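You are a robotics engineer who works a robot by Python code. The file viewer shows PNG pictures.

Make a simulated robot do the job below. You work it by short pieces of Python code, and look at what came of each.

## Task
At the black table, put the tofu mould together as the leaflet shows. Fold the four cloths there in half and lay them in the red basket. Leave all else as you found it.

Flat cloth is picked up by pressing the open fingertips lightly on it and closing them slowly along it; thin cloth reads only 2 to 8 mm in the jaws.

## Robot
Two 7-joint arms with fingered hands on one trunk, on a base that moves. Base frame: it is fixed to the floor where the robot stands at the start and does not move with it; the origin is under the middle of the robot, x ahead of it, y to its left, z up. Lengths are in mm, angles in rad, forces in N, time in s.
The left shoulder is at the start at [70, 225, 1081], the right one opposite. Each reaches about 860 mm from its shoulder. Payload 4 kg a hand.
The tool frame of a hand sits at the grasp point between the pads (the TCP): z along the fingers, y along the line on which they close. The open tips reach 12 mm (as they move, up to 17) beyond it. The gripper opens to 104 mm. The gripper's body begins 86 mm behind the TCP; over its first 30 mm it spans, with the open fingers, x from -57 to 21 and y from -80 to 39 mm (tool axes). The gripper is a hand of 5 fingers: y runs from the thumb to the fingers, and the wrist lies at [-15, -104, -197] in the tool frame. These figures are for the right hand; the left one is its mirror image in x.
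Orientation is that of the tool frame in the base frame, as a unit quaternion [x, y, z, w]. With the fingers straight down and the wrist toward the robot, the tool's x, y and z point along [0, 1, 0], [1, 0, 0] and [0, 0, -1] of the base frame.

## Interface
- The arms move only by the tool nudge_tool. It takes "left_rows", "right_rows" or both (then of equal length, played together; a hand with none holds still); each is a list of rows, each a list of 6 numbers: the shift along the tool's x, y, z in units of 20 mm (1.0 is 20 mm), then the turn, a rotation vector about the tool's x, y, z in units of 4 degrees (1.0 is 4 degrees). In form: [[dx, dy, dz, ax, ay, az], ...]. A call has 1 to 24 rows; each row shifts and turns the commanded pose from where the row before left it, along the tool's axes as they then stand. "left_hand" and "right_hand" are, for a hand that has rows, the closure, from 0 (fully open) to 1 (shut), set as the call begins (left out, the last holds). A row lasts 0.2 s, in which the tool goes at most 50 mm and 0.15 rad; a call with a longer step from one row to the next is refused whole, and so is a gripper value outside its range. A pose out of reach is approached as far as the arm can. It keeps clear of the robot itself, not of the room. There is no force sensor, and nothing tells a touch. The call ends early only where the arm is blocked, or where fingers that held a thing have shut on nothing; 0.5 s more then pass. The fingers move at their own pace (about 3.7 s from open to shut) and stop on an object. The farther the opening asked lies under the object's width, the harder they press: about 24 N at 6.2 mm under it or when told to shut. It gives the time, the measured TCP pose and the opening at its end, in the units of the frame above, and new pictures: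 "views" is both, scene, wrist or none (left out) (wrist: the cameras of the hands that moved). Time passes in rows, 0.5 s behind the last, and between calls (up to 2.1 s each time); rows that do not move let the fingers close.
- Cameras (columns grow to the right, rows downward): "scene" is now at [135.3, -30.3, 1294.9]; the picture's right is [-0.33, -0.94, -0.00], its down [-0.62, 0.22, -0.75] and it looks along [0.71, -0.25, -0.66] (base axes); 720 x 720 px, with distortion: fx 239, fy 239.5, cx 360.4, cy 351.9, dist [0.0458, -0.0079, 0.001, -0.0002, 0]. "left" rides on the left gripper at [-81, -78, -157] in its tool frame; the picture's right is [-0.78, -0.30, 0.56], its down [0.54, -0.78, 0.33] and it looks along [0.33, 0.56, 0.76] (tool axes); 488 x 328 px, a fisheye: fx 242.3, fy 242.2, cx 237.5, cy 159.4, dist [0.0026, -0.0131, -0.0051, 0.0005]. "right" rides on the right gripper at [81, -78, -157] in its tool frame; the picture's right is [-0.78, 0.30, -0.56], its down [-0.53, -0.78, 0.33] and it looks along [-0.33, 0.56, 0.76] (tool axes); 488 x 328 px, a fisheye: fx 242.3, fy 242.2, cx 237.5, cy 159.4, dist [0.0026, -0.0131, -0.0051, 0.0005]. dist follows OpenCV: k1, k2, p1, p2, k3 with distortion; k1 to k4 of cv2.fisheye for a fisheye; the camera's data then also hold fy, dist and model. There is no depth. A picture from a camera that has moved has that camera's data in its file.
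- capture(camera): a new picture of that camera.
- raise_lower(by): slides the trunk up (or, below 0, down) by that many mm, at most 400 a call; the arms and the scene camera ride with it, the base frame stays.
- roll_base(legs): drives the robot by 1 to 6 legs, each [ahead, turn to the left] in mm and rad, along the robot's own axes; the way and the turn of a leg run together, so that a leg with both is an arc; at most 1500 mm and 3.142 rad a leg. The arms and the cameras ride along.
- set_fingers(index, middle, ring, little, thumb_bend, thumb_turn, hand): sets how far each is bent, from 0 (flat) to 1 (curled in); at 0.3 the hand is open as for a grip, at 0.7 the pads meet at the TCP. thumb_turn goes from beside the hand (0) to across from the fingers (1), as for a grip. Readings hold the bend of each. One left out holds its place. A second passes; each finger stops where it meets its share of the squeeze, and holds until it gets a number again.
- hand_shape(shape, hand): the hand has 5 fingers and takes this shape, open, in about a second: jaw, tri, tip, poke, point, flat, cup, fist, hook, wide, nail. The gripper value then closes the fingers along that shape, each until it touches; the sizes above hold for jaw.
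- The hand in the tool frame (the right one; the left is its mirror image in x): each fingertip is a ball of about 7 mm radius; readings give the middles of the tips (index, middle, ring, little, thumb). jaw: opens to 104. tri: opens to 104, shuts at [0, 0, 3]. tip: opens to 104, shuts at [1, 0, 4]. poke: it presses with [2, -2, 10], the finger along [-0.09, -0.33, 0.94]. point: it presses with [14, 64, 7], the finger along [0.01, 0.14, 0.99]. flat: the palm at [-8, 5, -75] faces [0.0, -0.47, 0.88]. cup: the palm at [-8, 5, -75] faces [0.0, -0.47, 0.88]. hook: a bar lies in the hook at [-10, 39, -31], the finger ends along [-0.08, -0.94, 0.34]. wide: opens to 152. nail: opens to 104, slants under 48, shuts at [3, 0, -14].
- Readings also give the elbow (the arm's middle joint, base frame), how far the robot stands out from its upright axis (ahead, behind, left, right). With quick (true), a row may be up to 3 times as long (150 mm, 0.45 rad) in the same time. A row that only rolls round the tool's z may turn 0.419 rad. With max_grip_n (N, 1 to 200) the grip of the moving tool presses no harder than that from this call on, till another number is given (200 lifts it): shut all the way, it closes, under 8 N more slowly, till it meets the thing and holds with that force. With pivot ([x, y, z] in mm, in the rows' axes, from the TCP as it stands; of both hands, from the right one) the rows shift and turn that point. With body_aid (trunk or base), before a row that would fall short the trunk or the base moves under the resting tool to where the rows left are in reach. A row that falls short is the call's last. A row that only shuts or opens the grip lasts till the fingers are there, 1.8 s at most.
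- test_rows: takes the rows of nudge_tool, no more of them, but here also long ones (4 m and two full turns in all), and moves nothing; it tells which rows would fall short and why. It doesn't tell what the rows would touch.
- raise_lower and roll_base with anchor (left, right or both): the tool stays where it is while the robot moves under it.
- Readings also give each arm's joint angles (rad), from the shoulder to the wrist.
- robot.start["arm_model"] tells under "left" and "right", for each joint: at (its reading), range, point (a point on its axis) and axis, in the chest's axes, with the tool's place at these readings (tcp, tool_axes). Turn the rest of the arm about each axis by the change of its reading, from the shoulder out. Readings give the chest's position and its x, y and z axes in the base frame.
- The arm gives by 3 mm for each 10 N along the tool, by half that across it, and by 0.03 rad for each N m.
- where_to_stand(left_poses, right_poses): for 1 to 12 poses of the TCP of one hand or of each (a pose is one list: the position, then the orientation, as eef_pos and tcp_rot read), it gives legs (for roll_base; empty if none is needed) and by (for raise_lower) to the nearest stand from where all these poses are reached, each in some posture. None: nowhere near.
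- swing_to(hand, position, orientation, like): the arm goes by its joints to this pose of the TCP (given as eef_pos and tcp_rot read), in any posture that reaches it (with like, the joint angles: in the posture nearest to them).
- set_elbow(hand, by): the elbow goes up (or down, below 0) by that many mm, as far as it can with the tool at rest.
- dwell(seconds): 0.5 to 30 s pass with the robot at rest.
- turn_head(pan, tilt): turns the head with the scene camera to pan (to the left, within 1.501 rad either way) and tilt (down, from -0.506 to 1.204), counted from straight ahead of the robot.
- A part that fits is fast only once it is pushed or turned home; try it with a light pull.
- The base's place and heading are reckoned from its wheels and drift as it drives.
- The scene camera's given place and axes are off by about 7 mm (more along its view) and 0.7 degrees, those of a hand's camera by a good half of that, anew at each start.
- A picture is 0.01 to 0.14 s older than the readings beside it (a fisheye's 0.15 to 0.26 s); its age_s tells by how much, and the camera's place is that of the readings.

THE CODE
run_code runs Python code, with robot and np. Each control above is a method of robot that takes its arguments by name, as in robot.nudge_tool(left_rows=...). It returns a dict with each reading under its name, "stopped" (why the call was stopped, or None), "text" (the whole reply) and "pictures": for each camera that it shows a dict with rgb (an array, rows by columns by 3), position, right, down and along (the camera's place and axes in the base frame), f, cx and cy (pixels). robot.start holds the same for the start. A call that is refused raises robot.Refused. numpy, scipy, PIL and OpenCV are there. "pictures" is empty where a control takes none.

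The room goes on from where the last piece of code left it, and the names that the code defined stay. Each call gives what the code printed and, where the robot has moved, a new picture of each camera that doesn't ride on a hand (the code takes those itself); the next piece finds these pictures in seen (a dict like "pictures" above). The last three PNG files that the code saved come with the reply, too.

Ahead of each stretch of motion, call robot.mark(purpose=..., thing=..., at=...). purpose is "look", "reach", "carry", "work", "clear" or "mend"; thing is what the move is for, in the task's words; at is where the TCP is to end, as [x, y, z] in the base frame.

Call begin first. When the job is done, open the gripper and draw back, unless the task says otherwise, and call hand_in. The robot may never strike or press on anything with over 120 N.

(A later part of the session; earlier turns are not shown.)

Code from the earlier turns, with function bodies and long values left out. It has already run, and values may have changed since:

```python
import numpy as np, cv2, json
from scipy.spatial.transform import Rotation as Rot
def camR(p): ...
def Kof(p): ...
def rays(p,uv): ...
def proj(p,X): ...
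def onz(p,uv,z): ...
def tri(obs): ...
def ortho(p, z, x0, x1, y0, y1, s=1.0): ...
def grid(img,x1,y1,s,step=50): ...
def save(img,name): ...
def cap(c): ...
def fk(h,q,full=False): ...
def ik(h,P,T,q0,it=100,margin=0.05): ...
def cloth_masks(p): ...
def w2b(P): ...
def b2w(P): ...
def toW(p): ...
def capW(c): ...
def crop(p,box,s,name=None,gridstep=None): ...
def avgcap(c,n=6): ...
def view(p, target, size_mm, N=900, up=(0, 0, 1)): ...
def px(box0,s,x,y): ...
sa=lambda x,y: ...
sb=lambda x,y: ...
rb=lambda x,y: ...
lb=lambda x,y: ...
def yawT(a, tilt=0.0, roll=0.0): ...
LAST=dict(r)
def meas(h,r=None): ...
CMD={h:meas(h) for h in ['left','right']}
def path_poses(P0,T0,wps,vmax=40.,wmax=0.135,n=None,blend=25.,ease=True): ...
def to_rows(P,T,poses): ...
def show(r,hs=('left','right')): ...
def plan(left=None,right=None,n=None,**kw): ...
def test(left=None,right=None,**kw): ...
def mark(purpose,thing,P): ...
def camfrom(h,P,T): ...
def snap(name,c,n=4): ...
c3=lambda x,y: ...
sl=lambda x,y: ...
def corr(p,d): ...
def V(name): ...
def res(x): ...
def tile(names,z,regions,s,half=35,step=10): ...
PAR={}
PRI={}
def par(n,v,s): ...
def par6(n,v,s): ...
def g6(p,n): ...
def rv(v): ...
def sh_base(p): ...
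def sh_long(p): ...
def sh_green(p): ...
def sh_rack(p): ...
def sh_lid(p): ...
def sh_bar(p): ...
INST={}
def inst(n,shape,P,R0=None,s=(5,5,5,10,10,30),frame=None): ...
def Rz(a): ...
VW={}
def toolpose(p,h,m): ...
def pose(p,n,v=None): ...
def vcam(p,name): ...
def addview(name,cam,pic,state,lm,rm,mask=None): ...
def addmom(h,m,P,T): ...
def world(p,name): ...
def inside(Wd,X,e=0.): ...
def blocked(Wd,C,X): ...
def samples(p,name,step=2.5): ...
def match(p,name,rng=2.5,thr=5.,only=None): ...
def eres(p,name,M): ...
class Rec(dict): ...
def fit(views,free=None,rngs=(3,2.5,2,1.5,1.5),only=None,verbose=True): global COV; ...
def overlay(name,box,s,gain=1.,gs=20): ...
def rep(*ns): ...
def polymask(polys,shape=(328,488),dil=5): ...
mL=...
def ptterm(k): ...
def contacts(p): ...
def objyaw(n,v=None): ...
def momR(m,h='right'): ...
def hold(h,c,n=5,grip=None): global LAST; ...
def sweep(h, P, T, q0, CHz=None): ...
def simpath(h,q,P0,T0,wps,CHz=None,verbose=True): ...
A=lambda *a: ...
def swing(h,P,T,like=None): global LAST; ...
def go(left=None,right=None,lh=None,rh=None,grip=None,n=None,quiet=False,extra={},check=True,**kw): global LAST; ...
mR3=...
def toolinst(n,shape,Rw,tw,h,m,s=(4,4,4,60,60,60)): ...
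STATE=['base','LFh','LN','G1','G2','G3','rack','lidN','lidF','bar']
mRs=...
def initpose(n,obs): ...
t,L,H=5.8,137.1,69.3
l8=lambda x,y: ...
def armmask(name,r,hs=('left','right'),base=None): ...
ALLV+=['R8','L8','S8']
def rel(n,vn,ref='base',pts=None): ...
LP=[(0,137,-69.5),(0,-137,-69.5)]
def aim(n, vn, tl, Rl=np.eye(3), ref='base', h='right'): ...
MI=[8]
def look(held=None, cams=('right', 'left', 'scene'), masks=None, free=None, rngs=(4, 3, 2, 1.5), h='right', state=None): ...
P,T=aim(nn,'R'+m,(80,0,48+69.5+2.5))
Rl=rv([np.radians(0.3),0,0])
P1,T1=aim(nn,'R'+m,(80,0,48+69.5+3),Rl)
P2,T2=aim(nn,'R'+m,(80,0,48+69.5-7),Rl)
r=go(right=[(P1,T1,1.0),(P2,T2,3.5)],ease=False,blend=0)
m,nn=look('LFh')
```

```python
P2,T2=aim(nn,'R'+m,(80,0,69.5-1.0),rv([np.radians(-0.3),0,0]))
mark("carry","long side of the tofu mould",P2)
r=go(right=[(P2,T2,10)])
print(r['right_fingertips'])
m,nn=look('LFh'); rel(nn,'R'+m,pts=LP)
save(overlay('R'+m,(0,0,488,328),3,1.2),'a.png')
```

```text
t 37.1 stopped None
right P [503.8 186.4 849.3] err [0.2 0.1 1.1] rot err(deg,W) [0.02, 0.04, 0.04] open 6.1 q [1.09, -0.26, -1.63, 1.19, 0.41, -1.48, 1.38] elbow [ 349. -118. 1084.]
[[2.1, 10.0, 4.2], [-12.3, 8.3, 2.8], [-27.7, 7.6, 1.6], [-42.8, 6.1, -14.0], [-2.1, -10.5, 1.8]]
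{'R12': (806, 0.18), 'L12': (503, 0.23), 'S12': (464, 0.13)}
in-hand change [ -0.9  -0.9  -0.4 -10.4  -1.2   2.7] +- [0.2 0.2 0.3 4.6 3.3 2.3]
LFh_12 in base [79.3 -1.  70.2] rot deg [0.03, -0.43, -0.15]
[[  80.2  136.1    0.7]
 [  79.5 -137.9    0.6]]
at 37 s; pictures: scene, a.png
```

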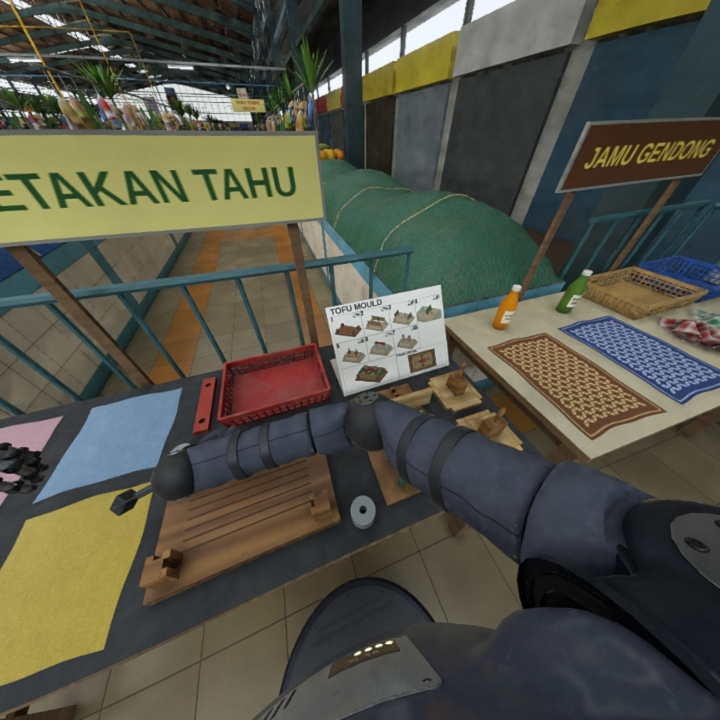

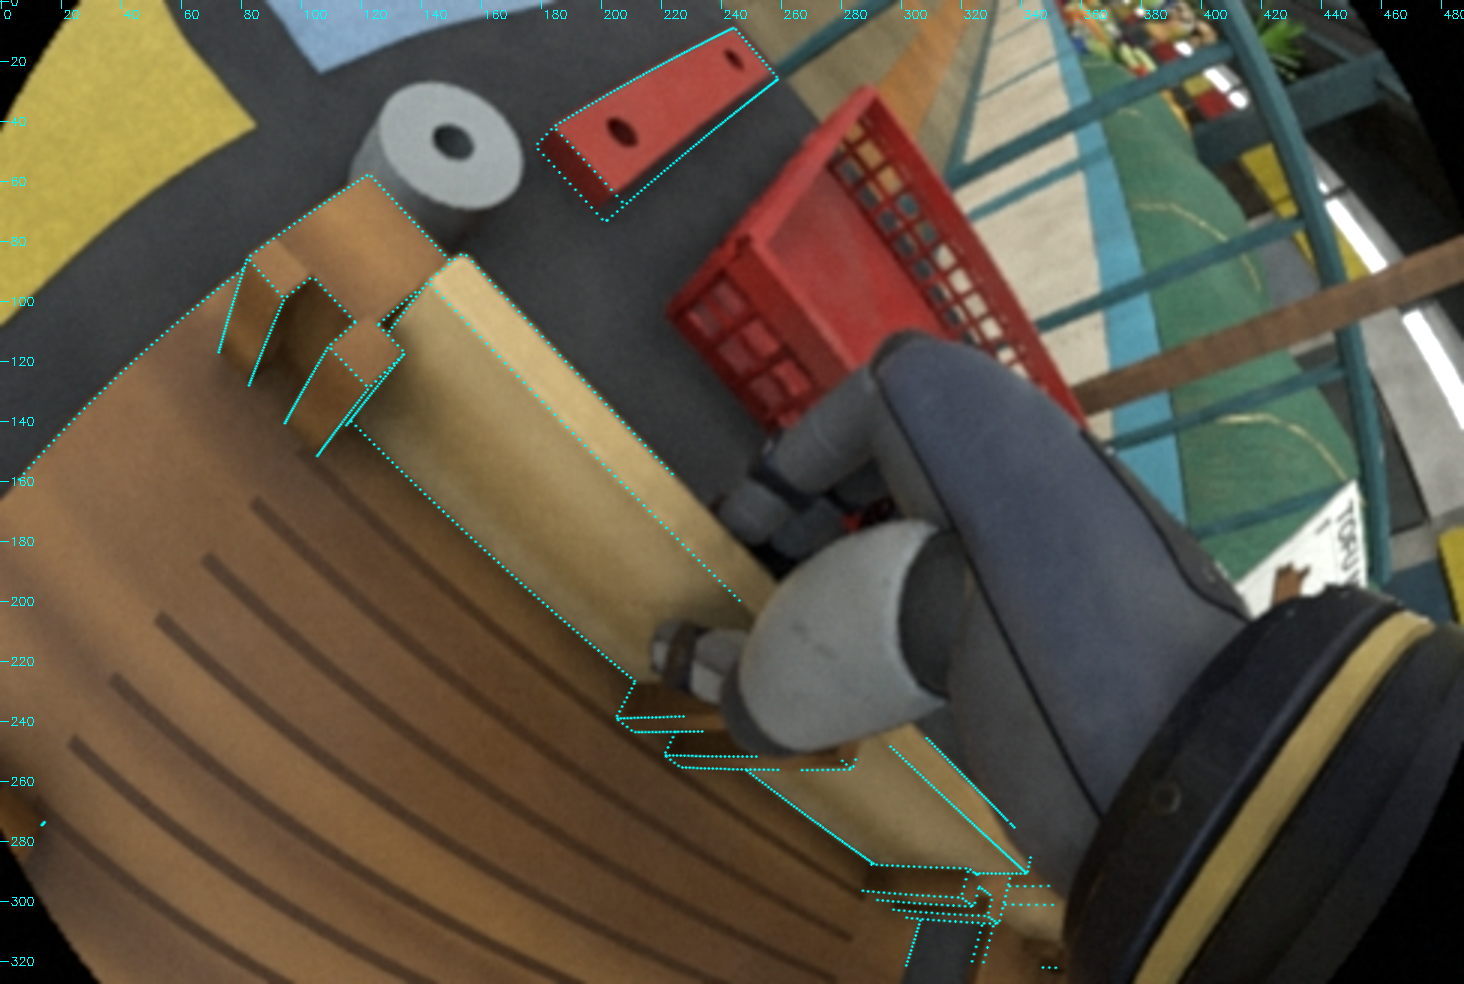

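```python
def go(left=None,right=None,lh=None,rh=None,grip=None,n=None,pre=0,post=0,quiet=False,extra={},check=True,**kw):
    global LAST
    hs,ps,rows,N=plan(left,right,n,**kw)
    if check:
        k=int(np.ceil(N/24)); tr={h+'_rows':to_rows(*CMD[h],ps[h][::-1][::k][::-1]) for h in hs}
        t=robot.test_rows(**tr)['text']
        if 'every row is in reach' not in t: raise RuntimeError('not moved: '+t)
    for h in hs:
        ps[h]=[CMD[h]]*pre+ps[h]+[ps[h][-1]]*post; rows[h]=[[0.]*6]*pre+rows[h]+[[0.]*6]*post
    N+=pre+post
    nch=int(np.ceil(N/24)); sz=int(np.ceil(N/nch))
    for i in range(0,N,sz):
        a={h+'_rows':rows[h][i:i+sz] for h in hs}
        if i==0:
            if lh is not None: a['left_hand']=lh
            if rh is not None: a['right_hand']=rh
            if grip is not None: a['max_grip_n']=grip
        r=robot.nudge_tool(**a,**extra); LAST=dict(r)
        for h in hs: CMD[h]=ps[h][min(i+sz,N)-1]
        if r['stopped'] or 'out of reach' in r['text']:
            show(r,hs)
            for h in hs: CMD[h]=meas(h)
            raise RuntimeError('ended early: '+str(r['stopped'])+'\n'+r['text'])
    if not quiet: show(r,hs)
    return r
ALLV+=['R9','L9','R12','L12']; fit(ALLV,rngs=(1.5,1.5)); rep('LL','be','pt','sw','PH','pH','LN','base','cal_right')
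inst('WF','long',(79.5,-0.8,70),None,(1.5,1.5,1,3,15,8),'base')
STATE=['base','WF','LN','G1','G2','G3','rack','lidN','lidF','bar']
R_,t_=pose(PAR,'LN'); g=t_+R_@A(0.5,29,-23); Tg=yawT(objyaw('LN')+8)
P0,T0=CMD['right']
mark("clear","long side of the tofu mould",P0+[0,0,70])
r=go(right=[(P0+[0,0,25],T0,15),(P0+[0,0,70],T0)],rh=0.66,pre=3)
mark("reach","second long side of the tofu mould",g)
r=go(right=[(A(510,-100,925),Tg),(g+[0,0,70],Tg),(g,Tg,22)])
print(r['right_fingertips'])
m,_=look(masks={'right':mR3},free=['WF'],rngs=(2.5,2,1.5)); rel('WF','R'+m,pts=LP)
save(overlay('R'+m,(0,0,488,328),3,1.2),'a.png'); save(overlay('L'+m,(140,0,380,200),5),'b.png')
```

```text
{'S2': (1328, 0.15), 'L2': (785, 0.16), 'R2': (1362, 0.16), 'L3': (909, 0.22), 'R3': (756, 0.2), 'R4': (769, 0.17), 'R5': (985, 0.17), 'R6': (642, 0.21), 'R8': (894, 0.19), 'L8': (627, 0.2), 'S8': (535, 0.16), 'R9': (886, 0.18), 'L9': (535, 0.2), 'R12': (805, 0.17), 'L12': (502, 0.22)}
LL=273.84(0.35) be=138.63(0.19) pt=11.65(0.08) sw=14.40(0.11) PH=68.76(0.30) pH=48.01(0.21) 
 LN [ 522.  -252.6  856.9   -0.6    2.     2.9] +- [0.6 0.6 1.  1.6 3.3 1.3] 
 base [422.4 153.6 803.1  -0.3  -0.    1.4] +- [0.5 0.5 1.  0.6 0.6 0.8] 
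 cal_right [ 2.1  1.4  3.3 -5.4  1.7  0.6] +- [0.8 0.6 0.9 1.1 1.  0.8] 
t 39.9 stopped None
right P [503.8 186.3 918. ] err [ 0.3 -0.  -0.2] rot err(deg,W) [0.02, 0.04, 0.04] open 36.0 q [1.19, -0.25, -1.54, 1.3, 0.49, -1.6, 1.34] elbow [ 365. -123. 1114.]
t 43.3 stopped None
right P [ 522.9 -223.6  832.9] err [ 0.1  0.  -1. ] rot err(deg,W) [0.0, 0.0, 0.33] open 36.0 q [0.96, 0.98, -1.45, 1.91, 0.53, -0.93, 1.09] elbow [ 237. -487. 1117.]
[[6.2, 25.3, 4.2], [-10.3, 24.9, 4.0], [-28.0, 25.0, -0.5], [-42.8, 27.4, -11.9], [-0.7, -26.2, 3.2]]
{'R13': (692, 0.34), 'L13': (868, 0.22), 'S13': (1059, 0.15)}
WF in base [79.3 -0.6 70. ] rot deg [0.01, -0.25, 0.05]
[[  79.5  136.4    0.5]
 [  79.7 -137.6    0.5]]
at 43 s; pictures: scene, a.png, b.png
```

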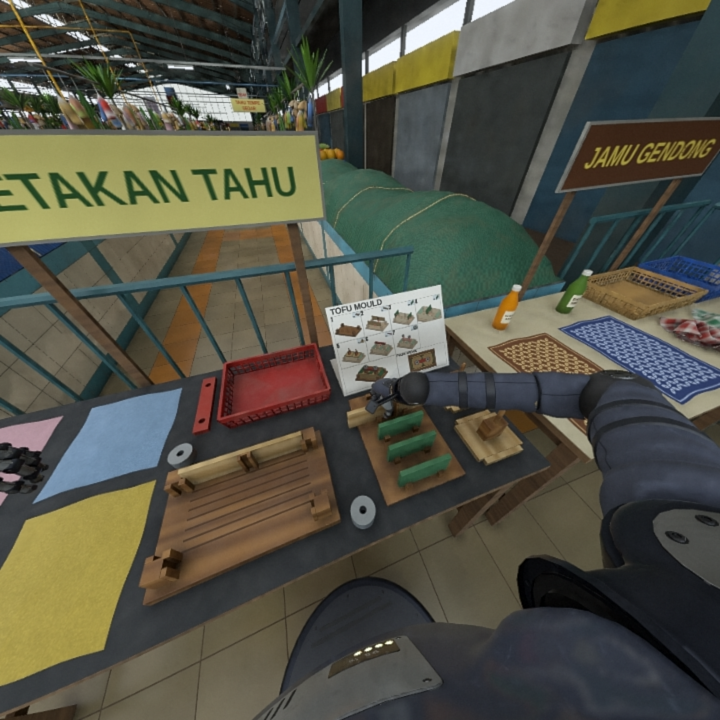

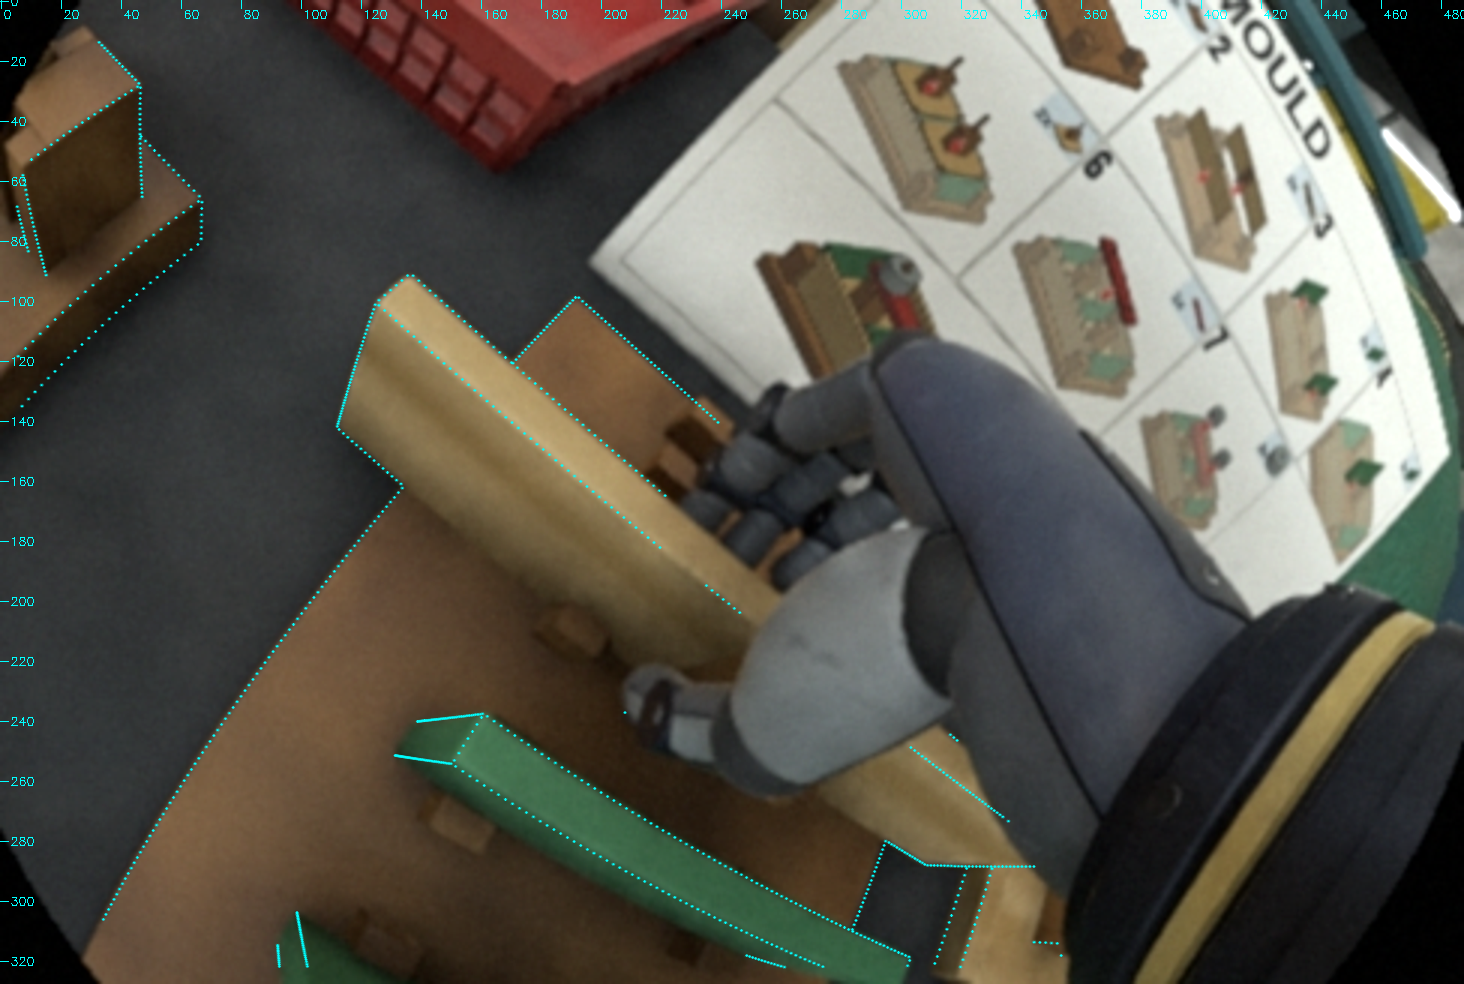

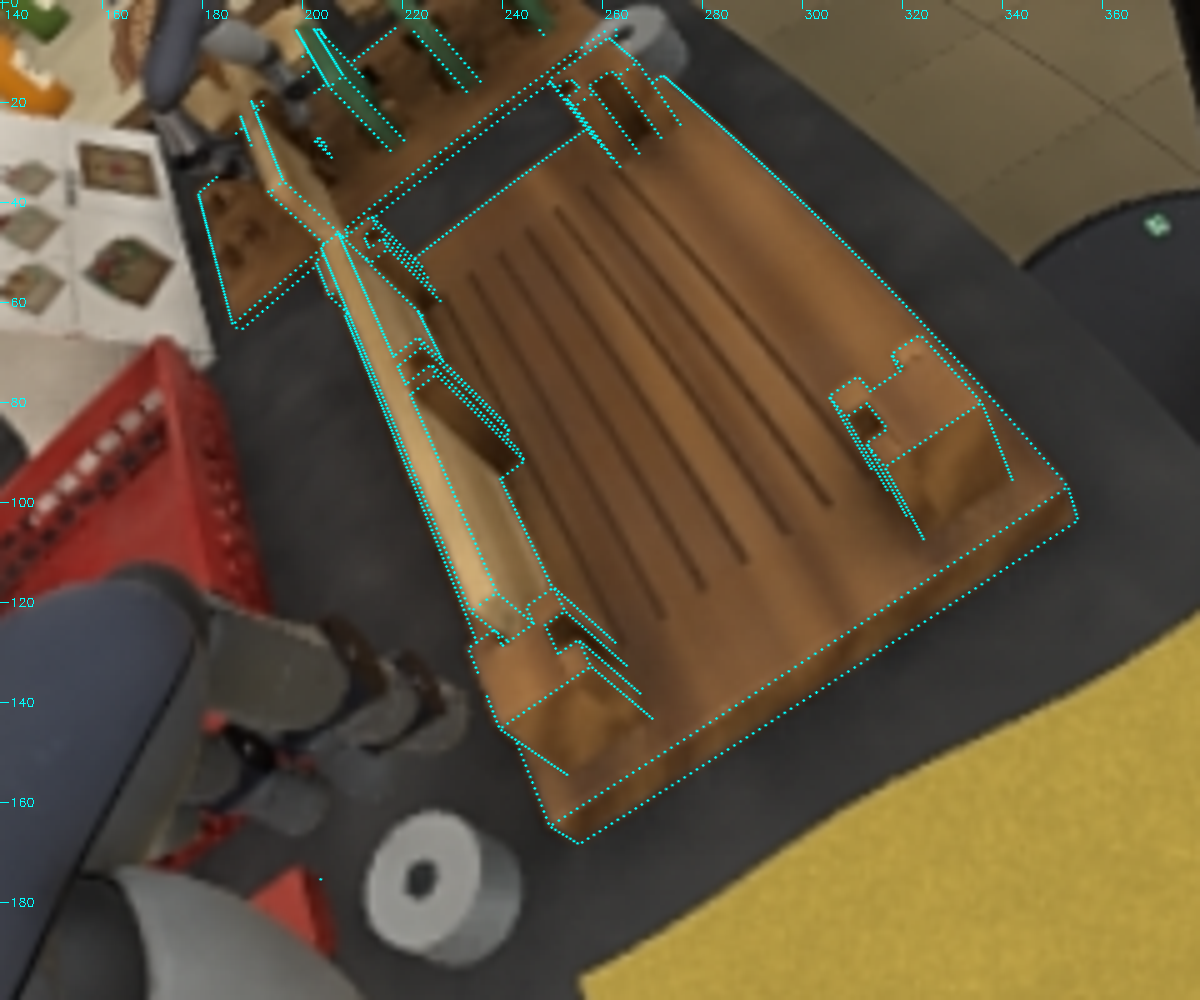

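```python
Rb,tb=pose(PAR,'base'); yb=objyaw('base')
hov=tb+Rb@A(-80,-29,48+47+45); P0,T0=CMD['right']
wps=[(P0+[0,0,30],None,15),(P0+[0,0,120],None),(A(450,-70,985),yawT(95)),(hov+[10,-10,30],yawT(yb+175)),(hov,yawT(yb+188))]
test(right=wps)
toolinst('LNh','long',*pose(PAR,'LN'),'right',m)
r=hold('right',1.0,6)
mark("carry","second long side of the tofu mould",hov)
r=go(right=wps)
print(r['right_fingertips'])
STATE=['base','WF','LNh','G1','G2','G3','rack','lidN','lidF','bar']
def justlook(cams=('right','left','scene'),masks=None):
    MI[0]+=1; m=str(MI[0]); momR(m); momR(m,'left')
    for c in cams:
        nm=c[0].upper()+m; p=snap(nm,c); addview(nm,c,p,STATE,m,m); VW[nm]['mask']=armmask(nm,LAST,base=(masks or {}).get(c,{'left':mL,'right':mRs,'scene':None}[c]))
    return m
m=justlook()
save(overlay('R'+m,(0,0,488,328),3,1.2),'a.png'); save(overlay('L'+m,(180,0,420,200),5),'b.png')
```

```text
29 rows; every row is in reach
right fingertips at the last pose, as now bent (base frame): [[626.0, -628.0, 939.0], [619.0, -613.0, 939.0], [612.0, -597.0, 943.0], [604.0, -584.0, 955.0], [670.0, -602.0, 940.0]]
t 46.0 stopped None
right P [ 523.4 -223.4  832.9] err [ 0.6  0.2 -1. ] rot err(deg,W) [-0.01, -0.16, 0.33] open 4.1 q [0.95, 0.98, -1.45, 1.91, 0.52, -0.93, 1.09] elbow [ 236. -487. 1117.]
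[[4.4, 9.9, 3.7], [-12.2, 8.0, 3.5], [-26.9, 6.1, 1.1], [-43.2, 4.9, -12.1], [-0.1, -10.6, 2.4]] [0.68, 0.69, 0.7, 0.71, 0.67, 1.0]
t 52.7 stopped None
right P [343.3 125.5 942.8] err [ 1.1  0.1 -0.3] rot err(deg,W) [0.01, 0.16, -0.0] open 3.5 q [1.35, -0.16, -1.6, 1.28, 1.99, -1.68, -1.81] elbow [ 387. -151. 1160.]
[[6.8, 9.1, 4.1], [-10.0, 7.2, 3.4], [-28.1, 5.5, -0.8], [-43.2, 4.9, -12.1], [-0.8, -11.8, 2.8]]
at 53 s; pictures: scene, a.png, b.png
```

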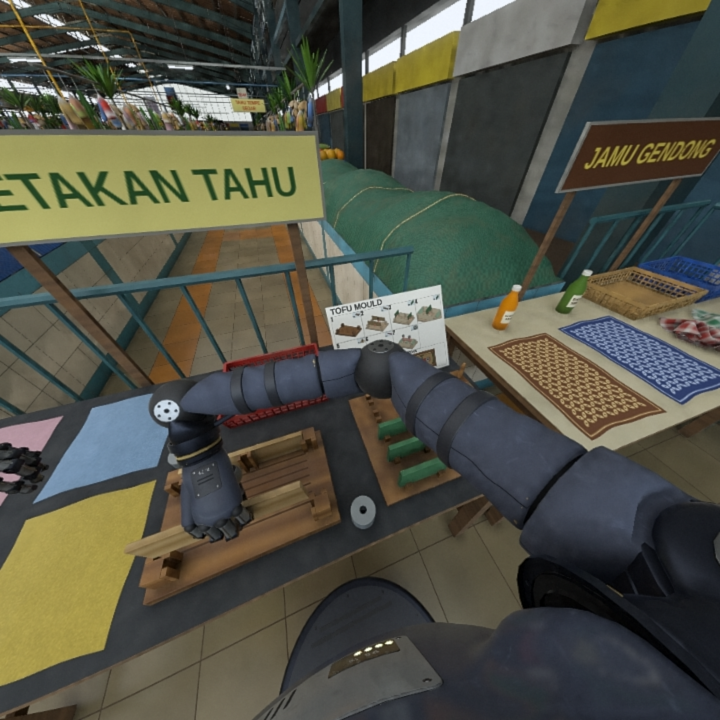

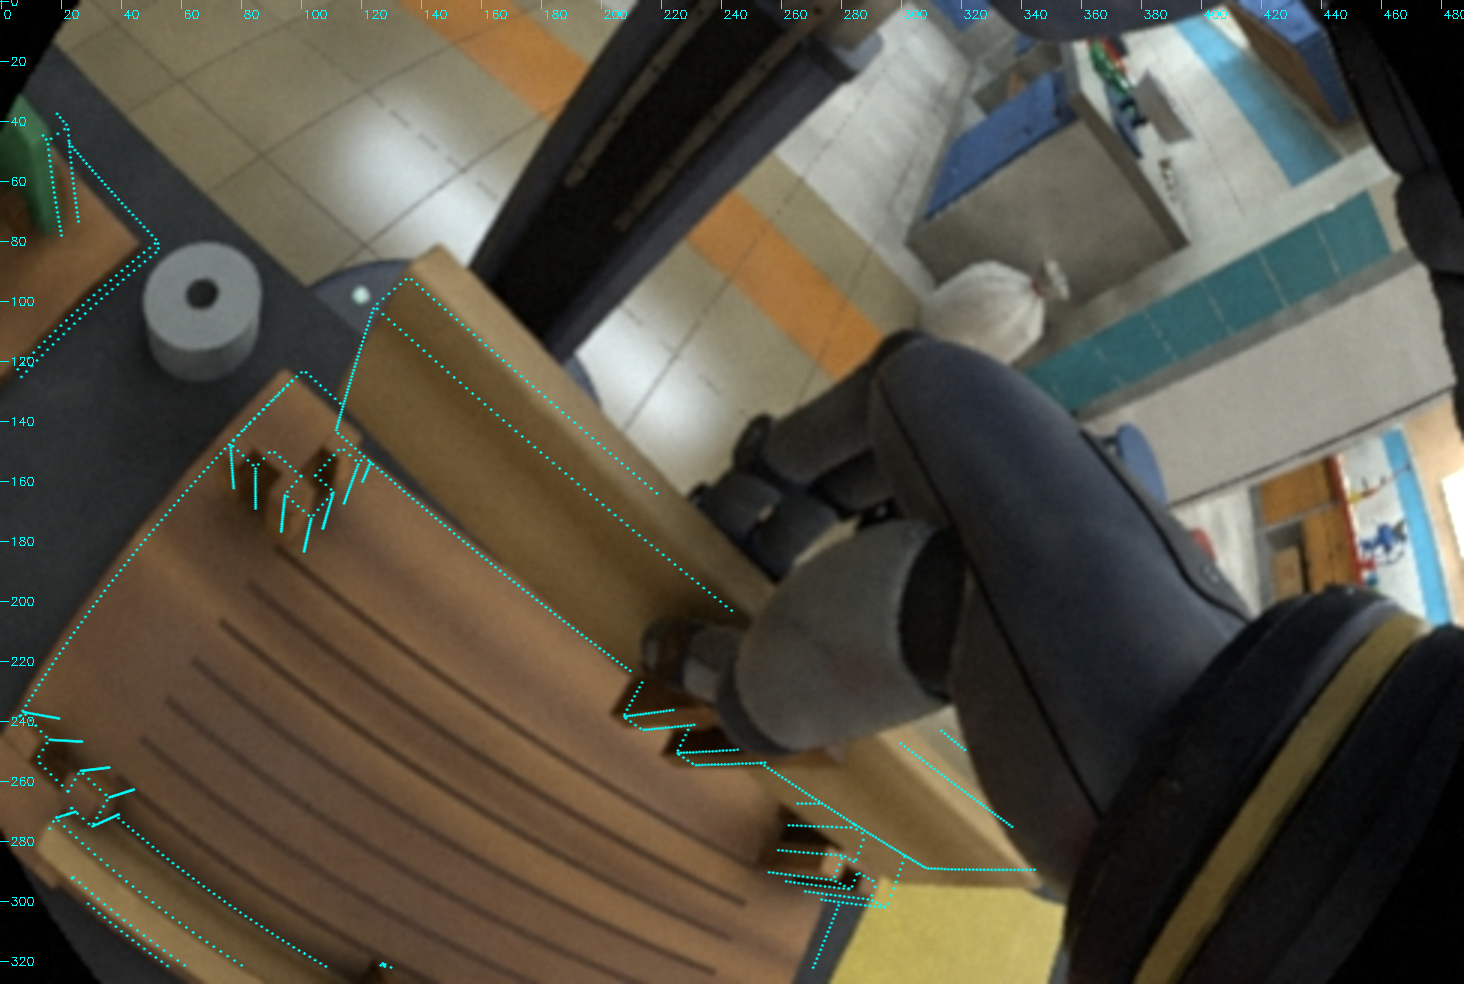

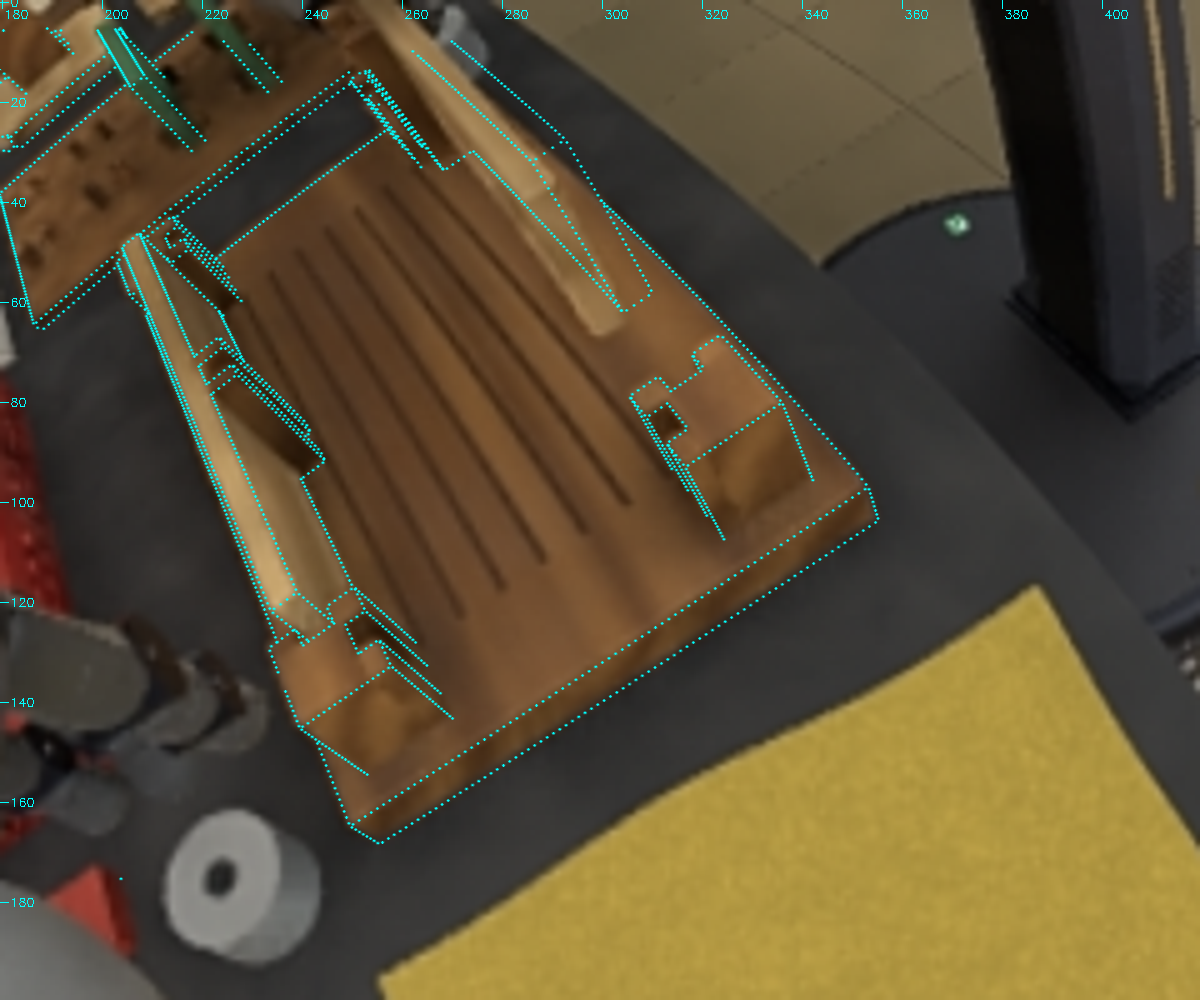

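```python
ALLV+=['R13','S13','L13']
# first the reversed view on the static parts alone
for k in 'xyz': PRI['n_right_14.'+k]=(0,3.)
for k in 'abc': PRI['n_right_14.'+k]=(0,8.)
ks=['n_right_14.'+k for k in 'xyzabc']
obs=[((-100,-170,48),c3(285,368)),((-60.3,-143,48),None),]
fit(['R14'],free=['n_right_14'],rngs=(7,6,5,4,3,2,1.5),only=['base','WF','rack','G3']); rep('n_right_14')
l14=lambda x,y: px((180,0),5,x,y)
initpose('LNh',[('R14',(t,L,0),c3(440,243)),('R14',(-t,L,0),c3(412,266)),('R14',(-t,L,-H),c3(338,401)),('R14',(-t,-L,-H),c3(893,878)),('R14',(-t,-L,0),c3(1030,887)),
 ('L14',(-t,-L,-H),l14(594,337)),('L14',(t,-L,-H),l14(622,320)),('L14',(t,-L,0),l14(555,183))])
fit(['R14','L14','S14'],free=['n_right_14','n_left_14','n_S14','LNh'],rngs=(3,2,1.5)); rep('n_right_14','LNh')
save(overlay('R14',(0,0,488,328),3,1.4),'a.png'); save(overlay('S14',(110,410,350,615),5),'b.png')
```

```text
{'R14': (563, 0.22)}

 n_right_14 [ -1.    4.7   3.2   8.9   0.8 -19.8] +- [0.4 0.2 0.2 1.3 2.8 0.7] 
[-29.7  -4.1 -17.9  38.   71.1  56.7] [ 0.3 -0.2 -2.   0.   0.2 -0.6 -0.7  2.2  2.9 -0.3  0.8  1.6  1.3  1.6 -0.1 -0.6]
{'R14': (1005, 0.23), 'L14': (963, 0.23), 'S14': (726, 0.19)}

 n_right_14 [ -1.2   4.7   3.1   8.9  -0.6 -19.3] +- [0.2 0.2 0.2 1.3 1.9 0.7] 
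 LNh [-30.9  -6.7 -21.4  18.7  90.5  40.3] +- [0.2 0.2 0.3 4.1 2.9 1.5]
at 53 s; pictures: a.png, b.png
```

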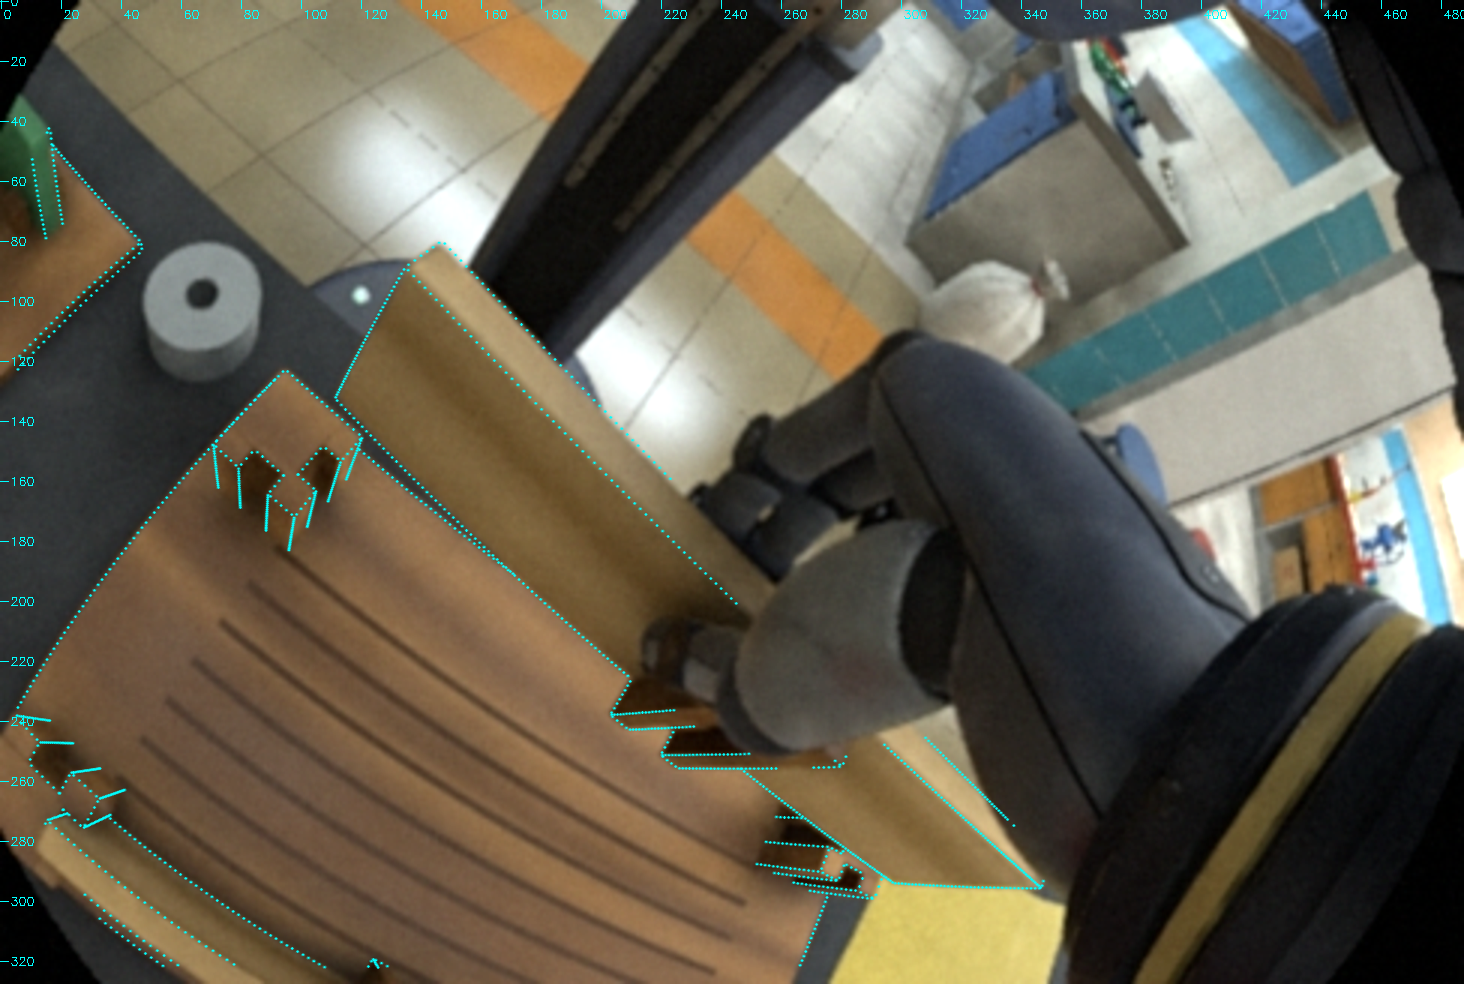

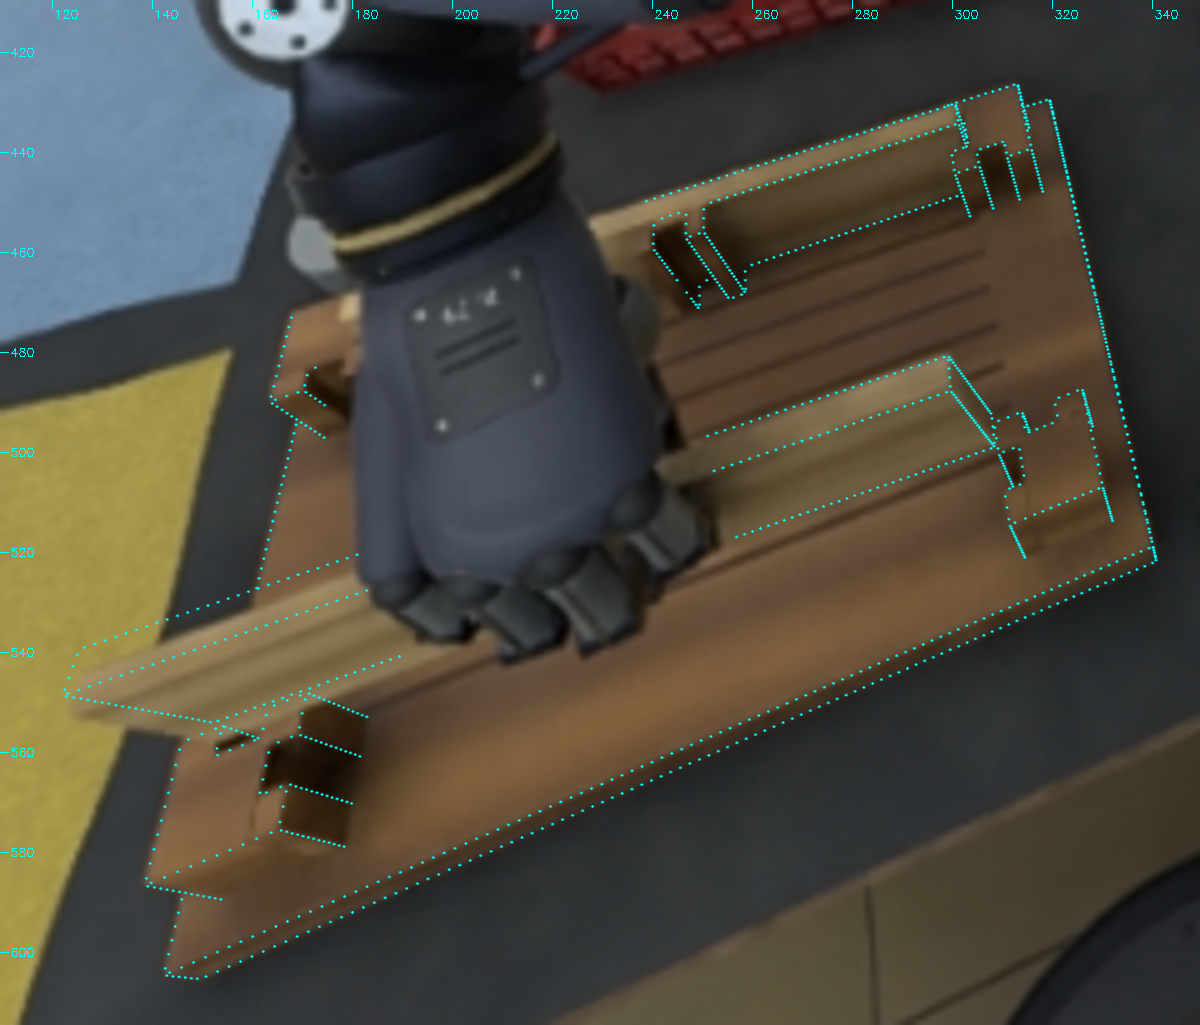

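```python
rr=robot.capture(camera='right'); print(rr['text'], rr['taken']); p=toW(rr['pictures']['right']); print(p['age_s'],p['position'],R14['position'])
np.set_printoptions(precision=4); print(p['right'],R14['right']); np.set_printoptions(precision=1)
d=np.abs(p['rgb'].astype(float)-R14['rgb']).mean(2); print(d.mean())
save(np.hstack([np.clip(d*5,0,255).astype(np.uint8)]*1),'a.png')
for n in ['R8','R9','R12','R13','R14']: print(n,VW[n]['pic']['age_s'],g6(PAR,'n_right_'+n[1:]))
```

```text
taken 
0.228 [ 431.2   55.1 1100.2] [ 431.2   55.1 1100.2]
[-0.3925  0.7318  0.5571] [-0.3925  0.7318  0.5571]
6.0863758663201395
R8 0.208 [-0.9 -0.5 -0.1 -1.4  1.1  1.5]
R9 0.213 [ 0.2  0.4  0.4  1.4  0.2 -2.7]
R12 0.225 [ 0.2  0.5  0.1 -0.5 -0.2  0.7]
R13 0.213 [-0.1  1.2  3.8  0.5 -0.1  0.9]
R14 0.228 [ -1.2   4.7   3.1   8.9  -0.6 -19.3]
at 53 s; pictures: a.png
```

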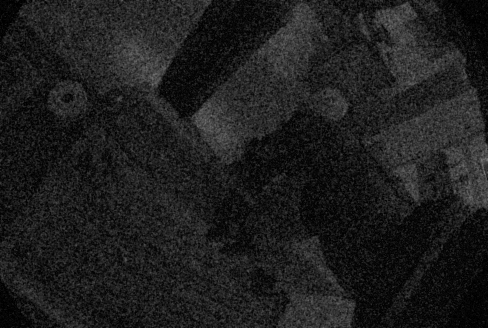

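```python
fit(['R14','L14'],free=['n_right_14','n_left_14','LNh'],rngs=(3,2,1.5)); rep('n_right_14','LNh')
for k in 'xyzabc': PAR['n_right_14.'+k]=0.
save(overlay('S14',(110,410,350,615),5),'b.png')
for mm in ['right_3','right_4','right_6','right_8','right_9','right_12','right_13','left_3']:
    for k in 'xyz': PRI['n_%s.%s'%(mm,k)]=(0,1.2 if mm!='right_13' else 3)
    for k in 'abc': PRI['n_%s.%s'%(mm,k)]=(0,2.5)
rel('LNh','R14',pts=LP)
R180=Rz(180)
P,T=aim('LNh','R14',(-80,0,48+69.5+7),R180); print(P,np.degrees(Rot.from_matrix(T@CMD['right'][1].T).as_rotvec()))
mark("carry","second long side of the tofu mould",P)
r=go(right=[(P,T,15)],wmax=0.06,post=1)
print(r['right_fingertips'])
m,nn=look('LNh'); rel(nn,'R'+m,pts=LP); rep('n_right_'+m)
save(overlay('R'+m,(60,60,360,328),4.5,1.4),'a.png');save(overlay('S'+m,(110,410,350,615),5),'c.png')
```

```text
{'R14': (1005, 0.22), 'L14': (963, 0.22)}

 n_right_14 [ -1.3   4.7   3.    8.7  -1.6 -19.4] +- [0.3 0.2 0.2 1.3 2.2 0.7] 
 LNh [-30.8  -6.6 -21.3  20.5  88.2  41.9] +- [0.2 0.2 0.3 4.6 3.3 1.8] 
LNh in base [-76.6   2.6 161. ] rot deg [-2.84, 7.35, 177.06]
[[ -81.3 -139.6  103. ]
 [ -67.7  133.2   80.5]]
[339.5 124.5 904.2] [4.8 1.8 2.8]
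t 54.1 stopped None
right P [340.5 124.9 903.5] err [ 1.   0.5 -0.7] rot err(deg,W) [-0.17, -0.12, -0.26] open 3.5 q [1.26, -0.13, -1.61, 1.27, 1.93, -1.64, -1.93] elbow [ 382. -160. 1132.]
[[6.8, 9.1, 4.1], [-10.0, 7.2, 3.4], [-28.1, 5.5, -0.8], [-43.2, 4.9, -12.1], [-0.8, -11.8, 2.8]]
{'R15': (802, 0.28), 'L15': (853, 0.22), 'S15': (717, 0.19)}
in-hand change [ -0.3   0.5   0.3  -3.1   0.8 -23.7] +- [0.2 0.2 0.3 3.7 2.5 1.4]
LNh_15 in base [-82.6   4.9 124.5] rot deg [0.13, 0.06, -178.96]
[[ -80.  -132.    54.9]
 [ -85.   141.9   55.1]]

 n_right_15 [-2.   4.5  0.6  4.5  1.4 -0.9] +- [0.1 0.1 0.2 0.8 1.1 0.7]
at 54 s; pictures: scene, b.png, a.png, c.png
```

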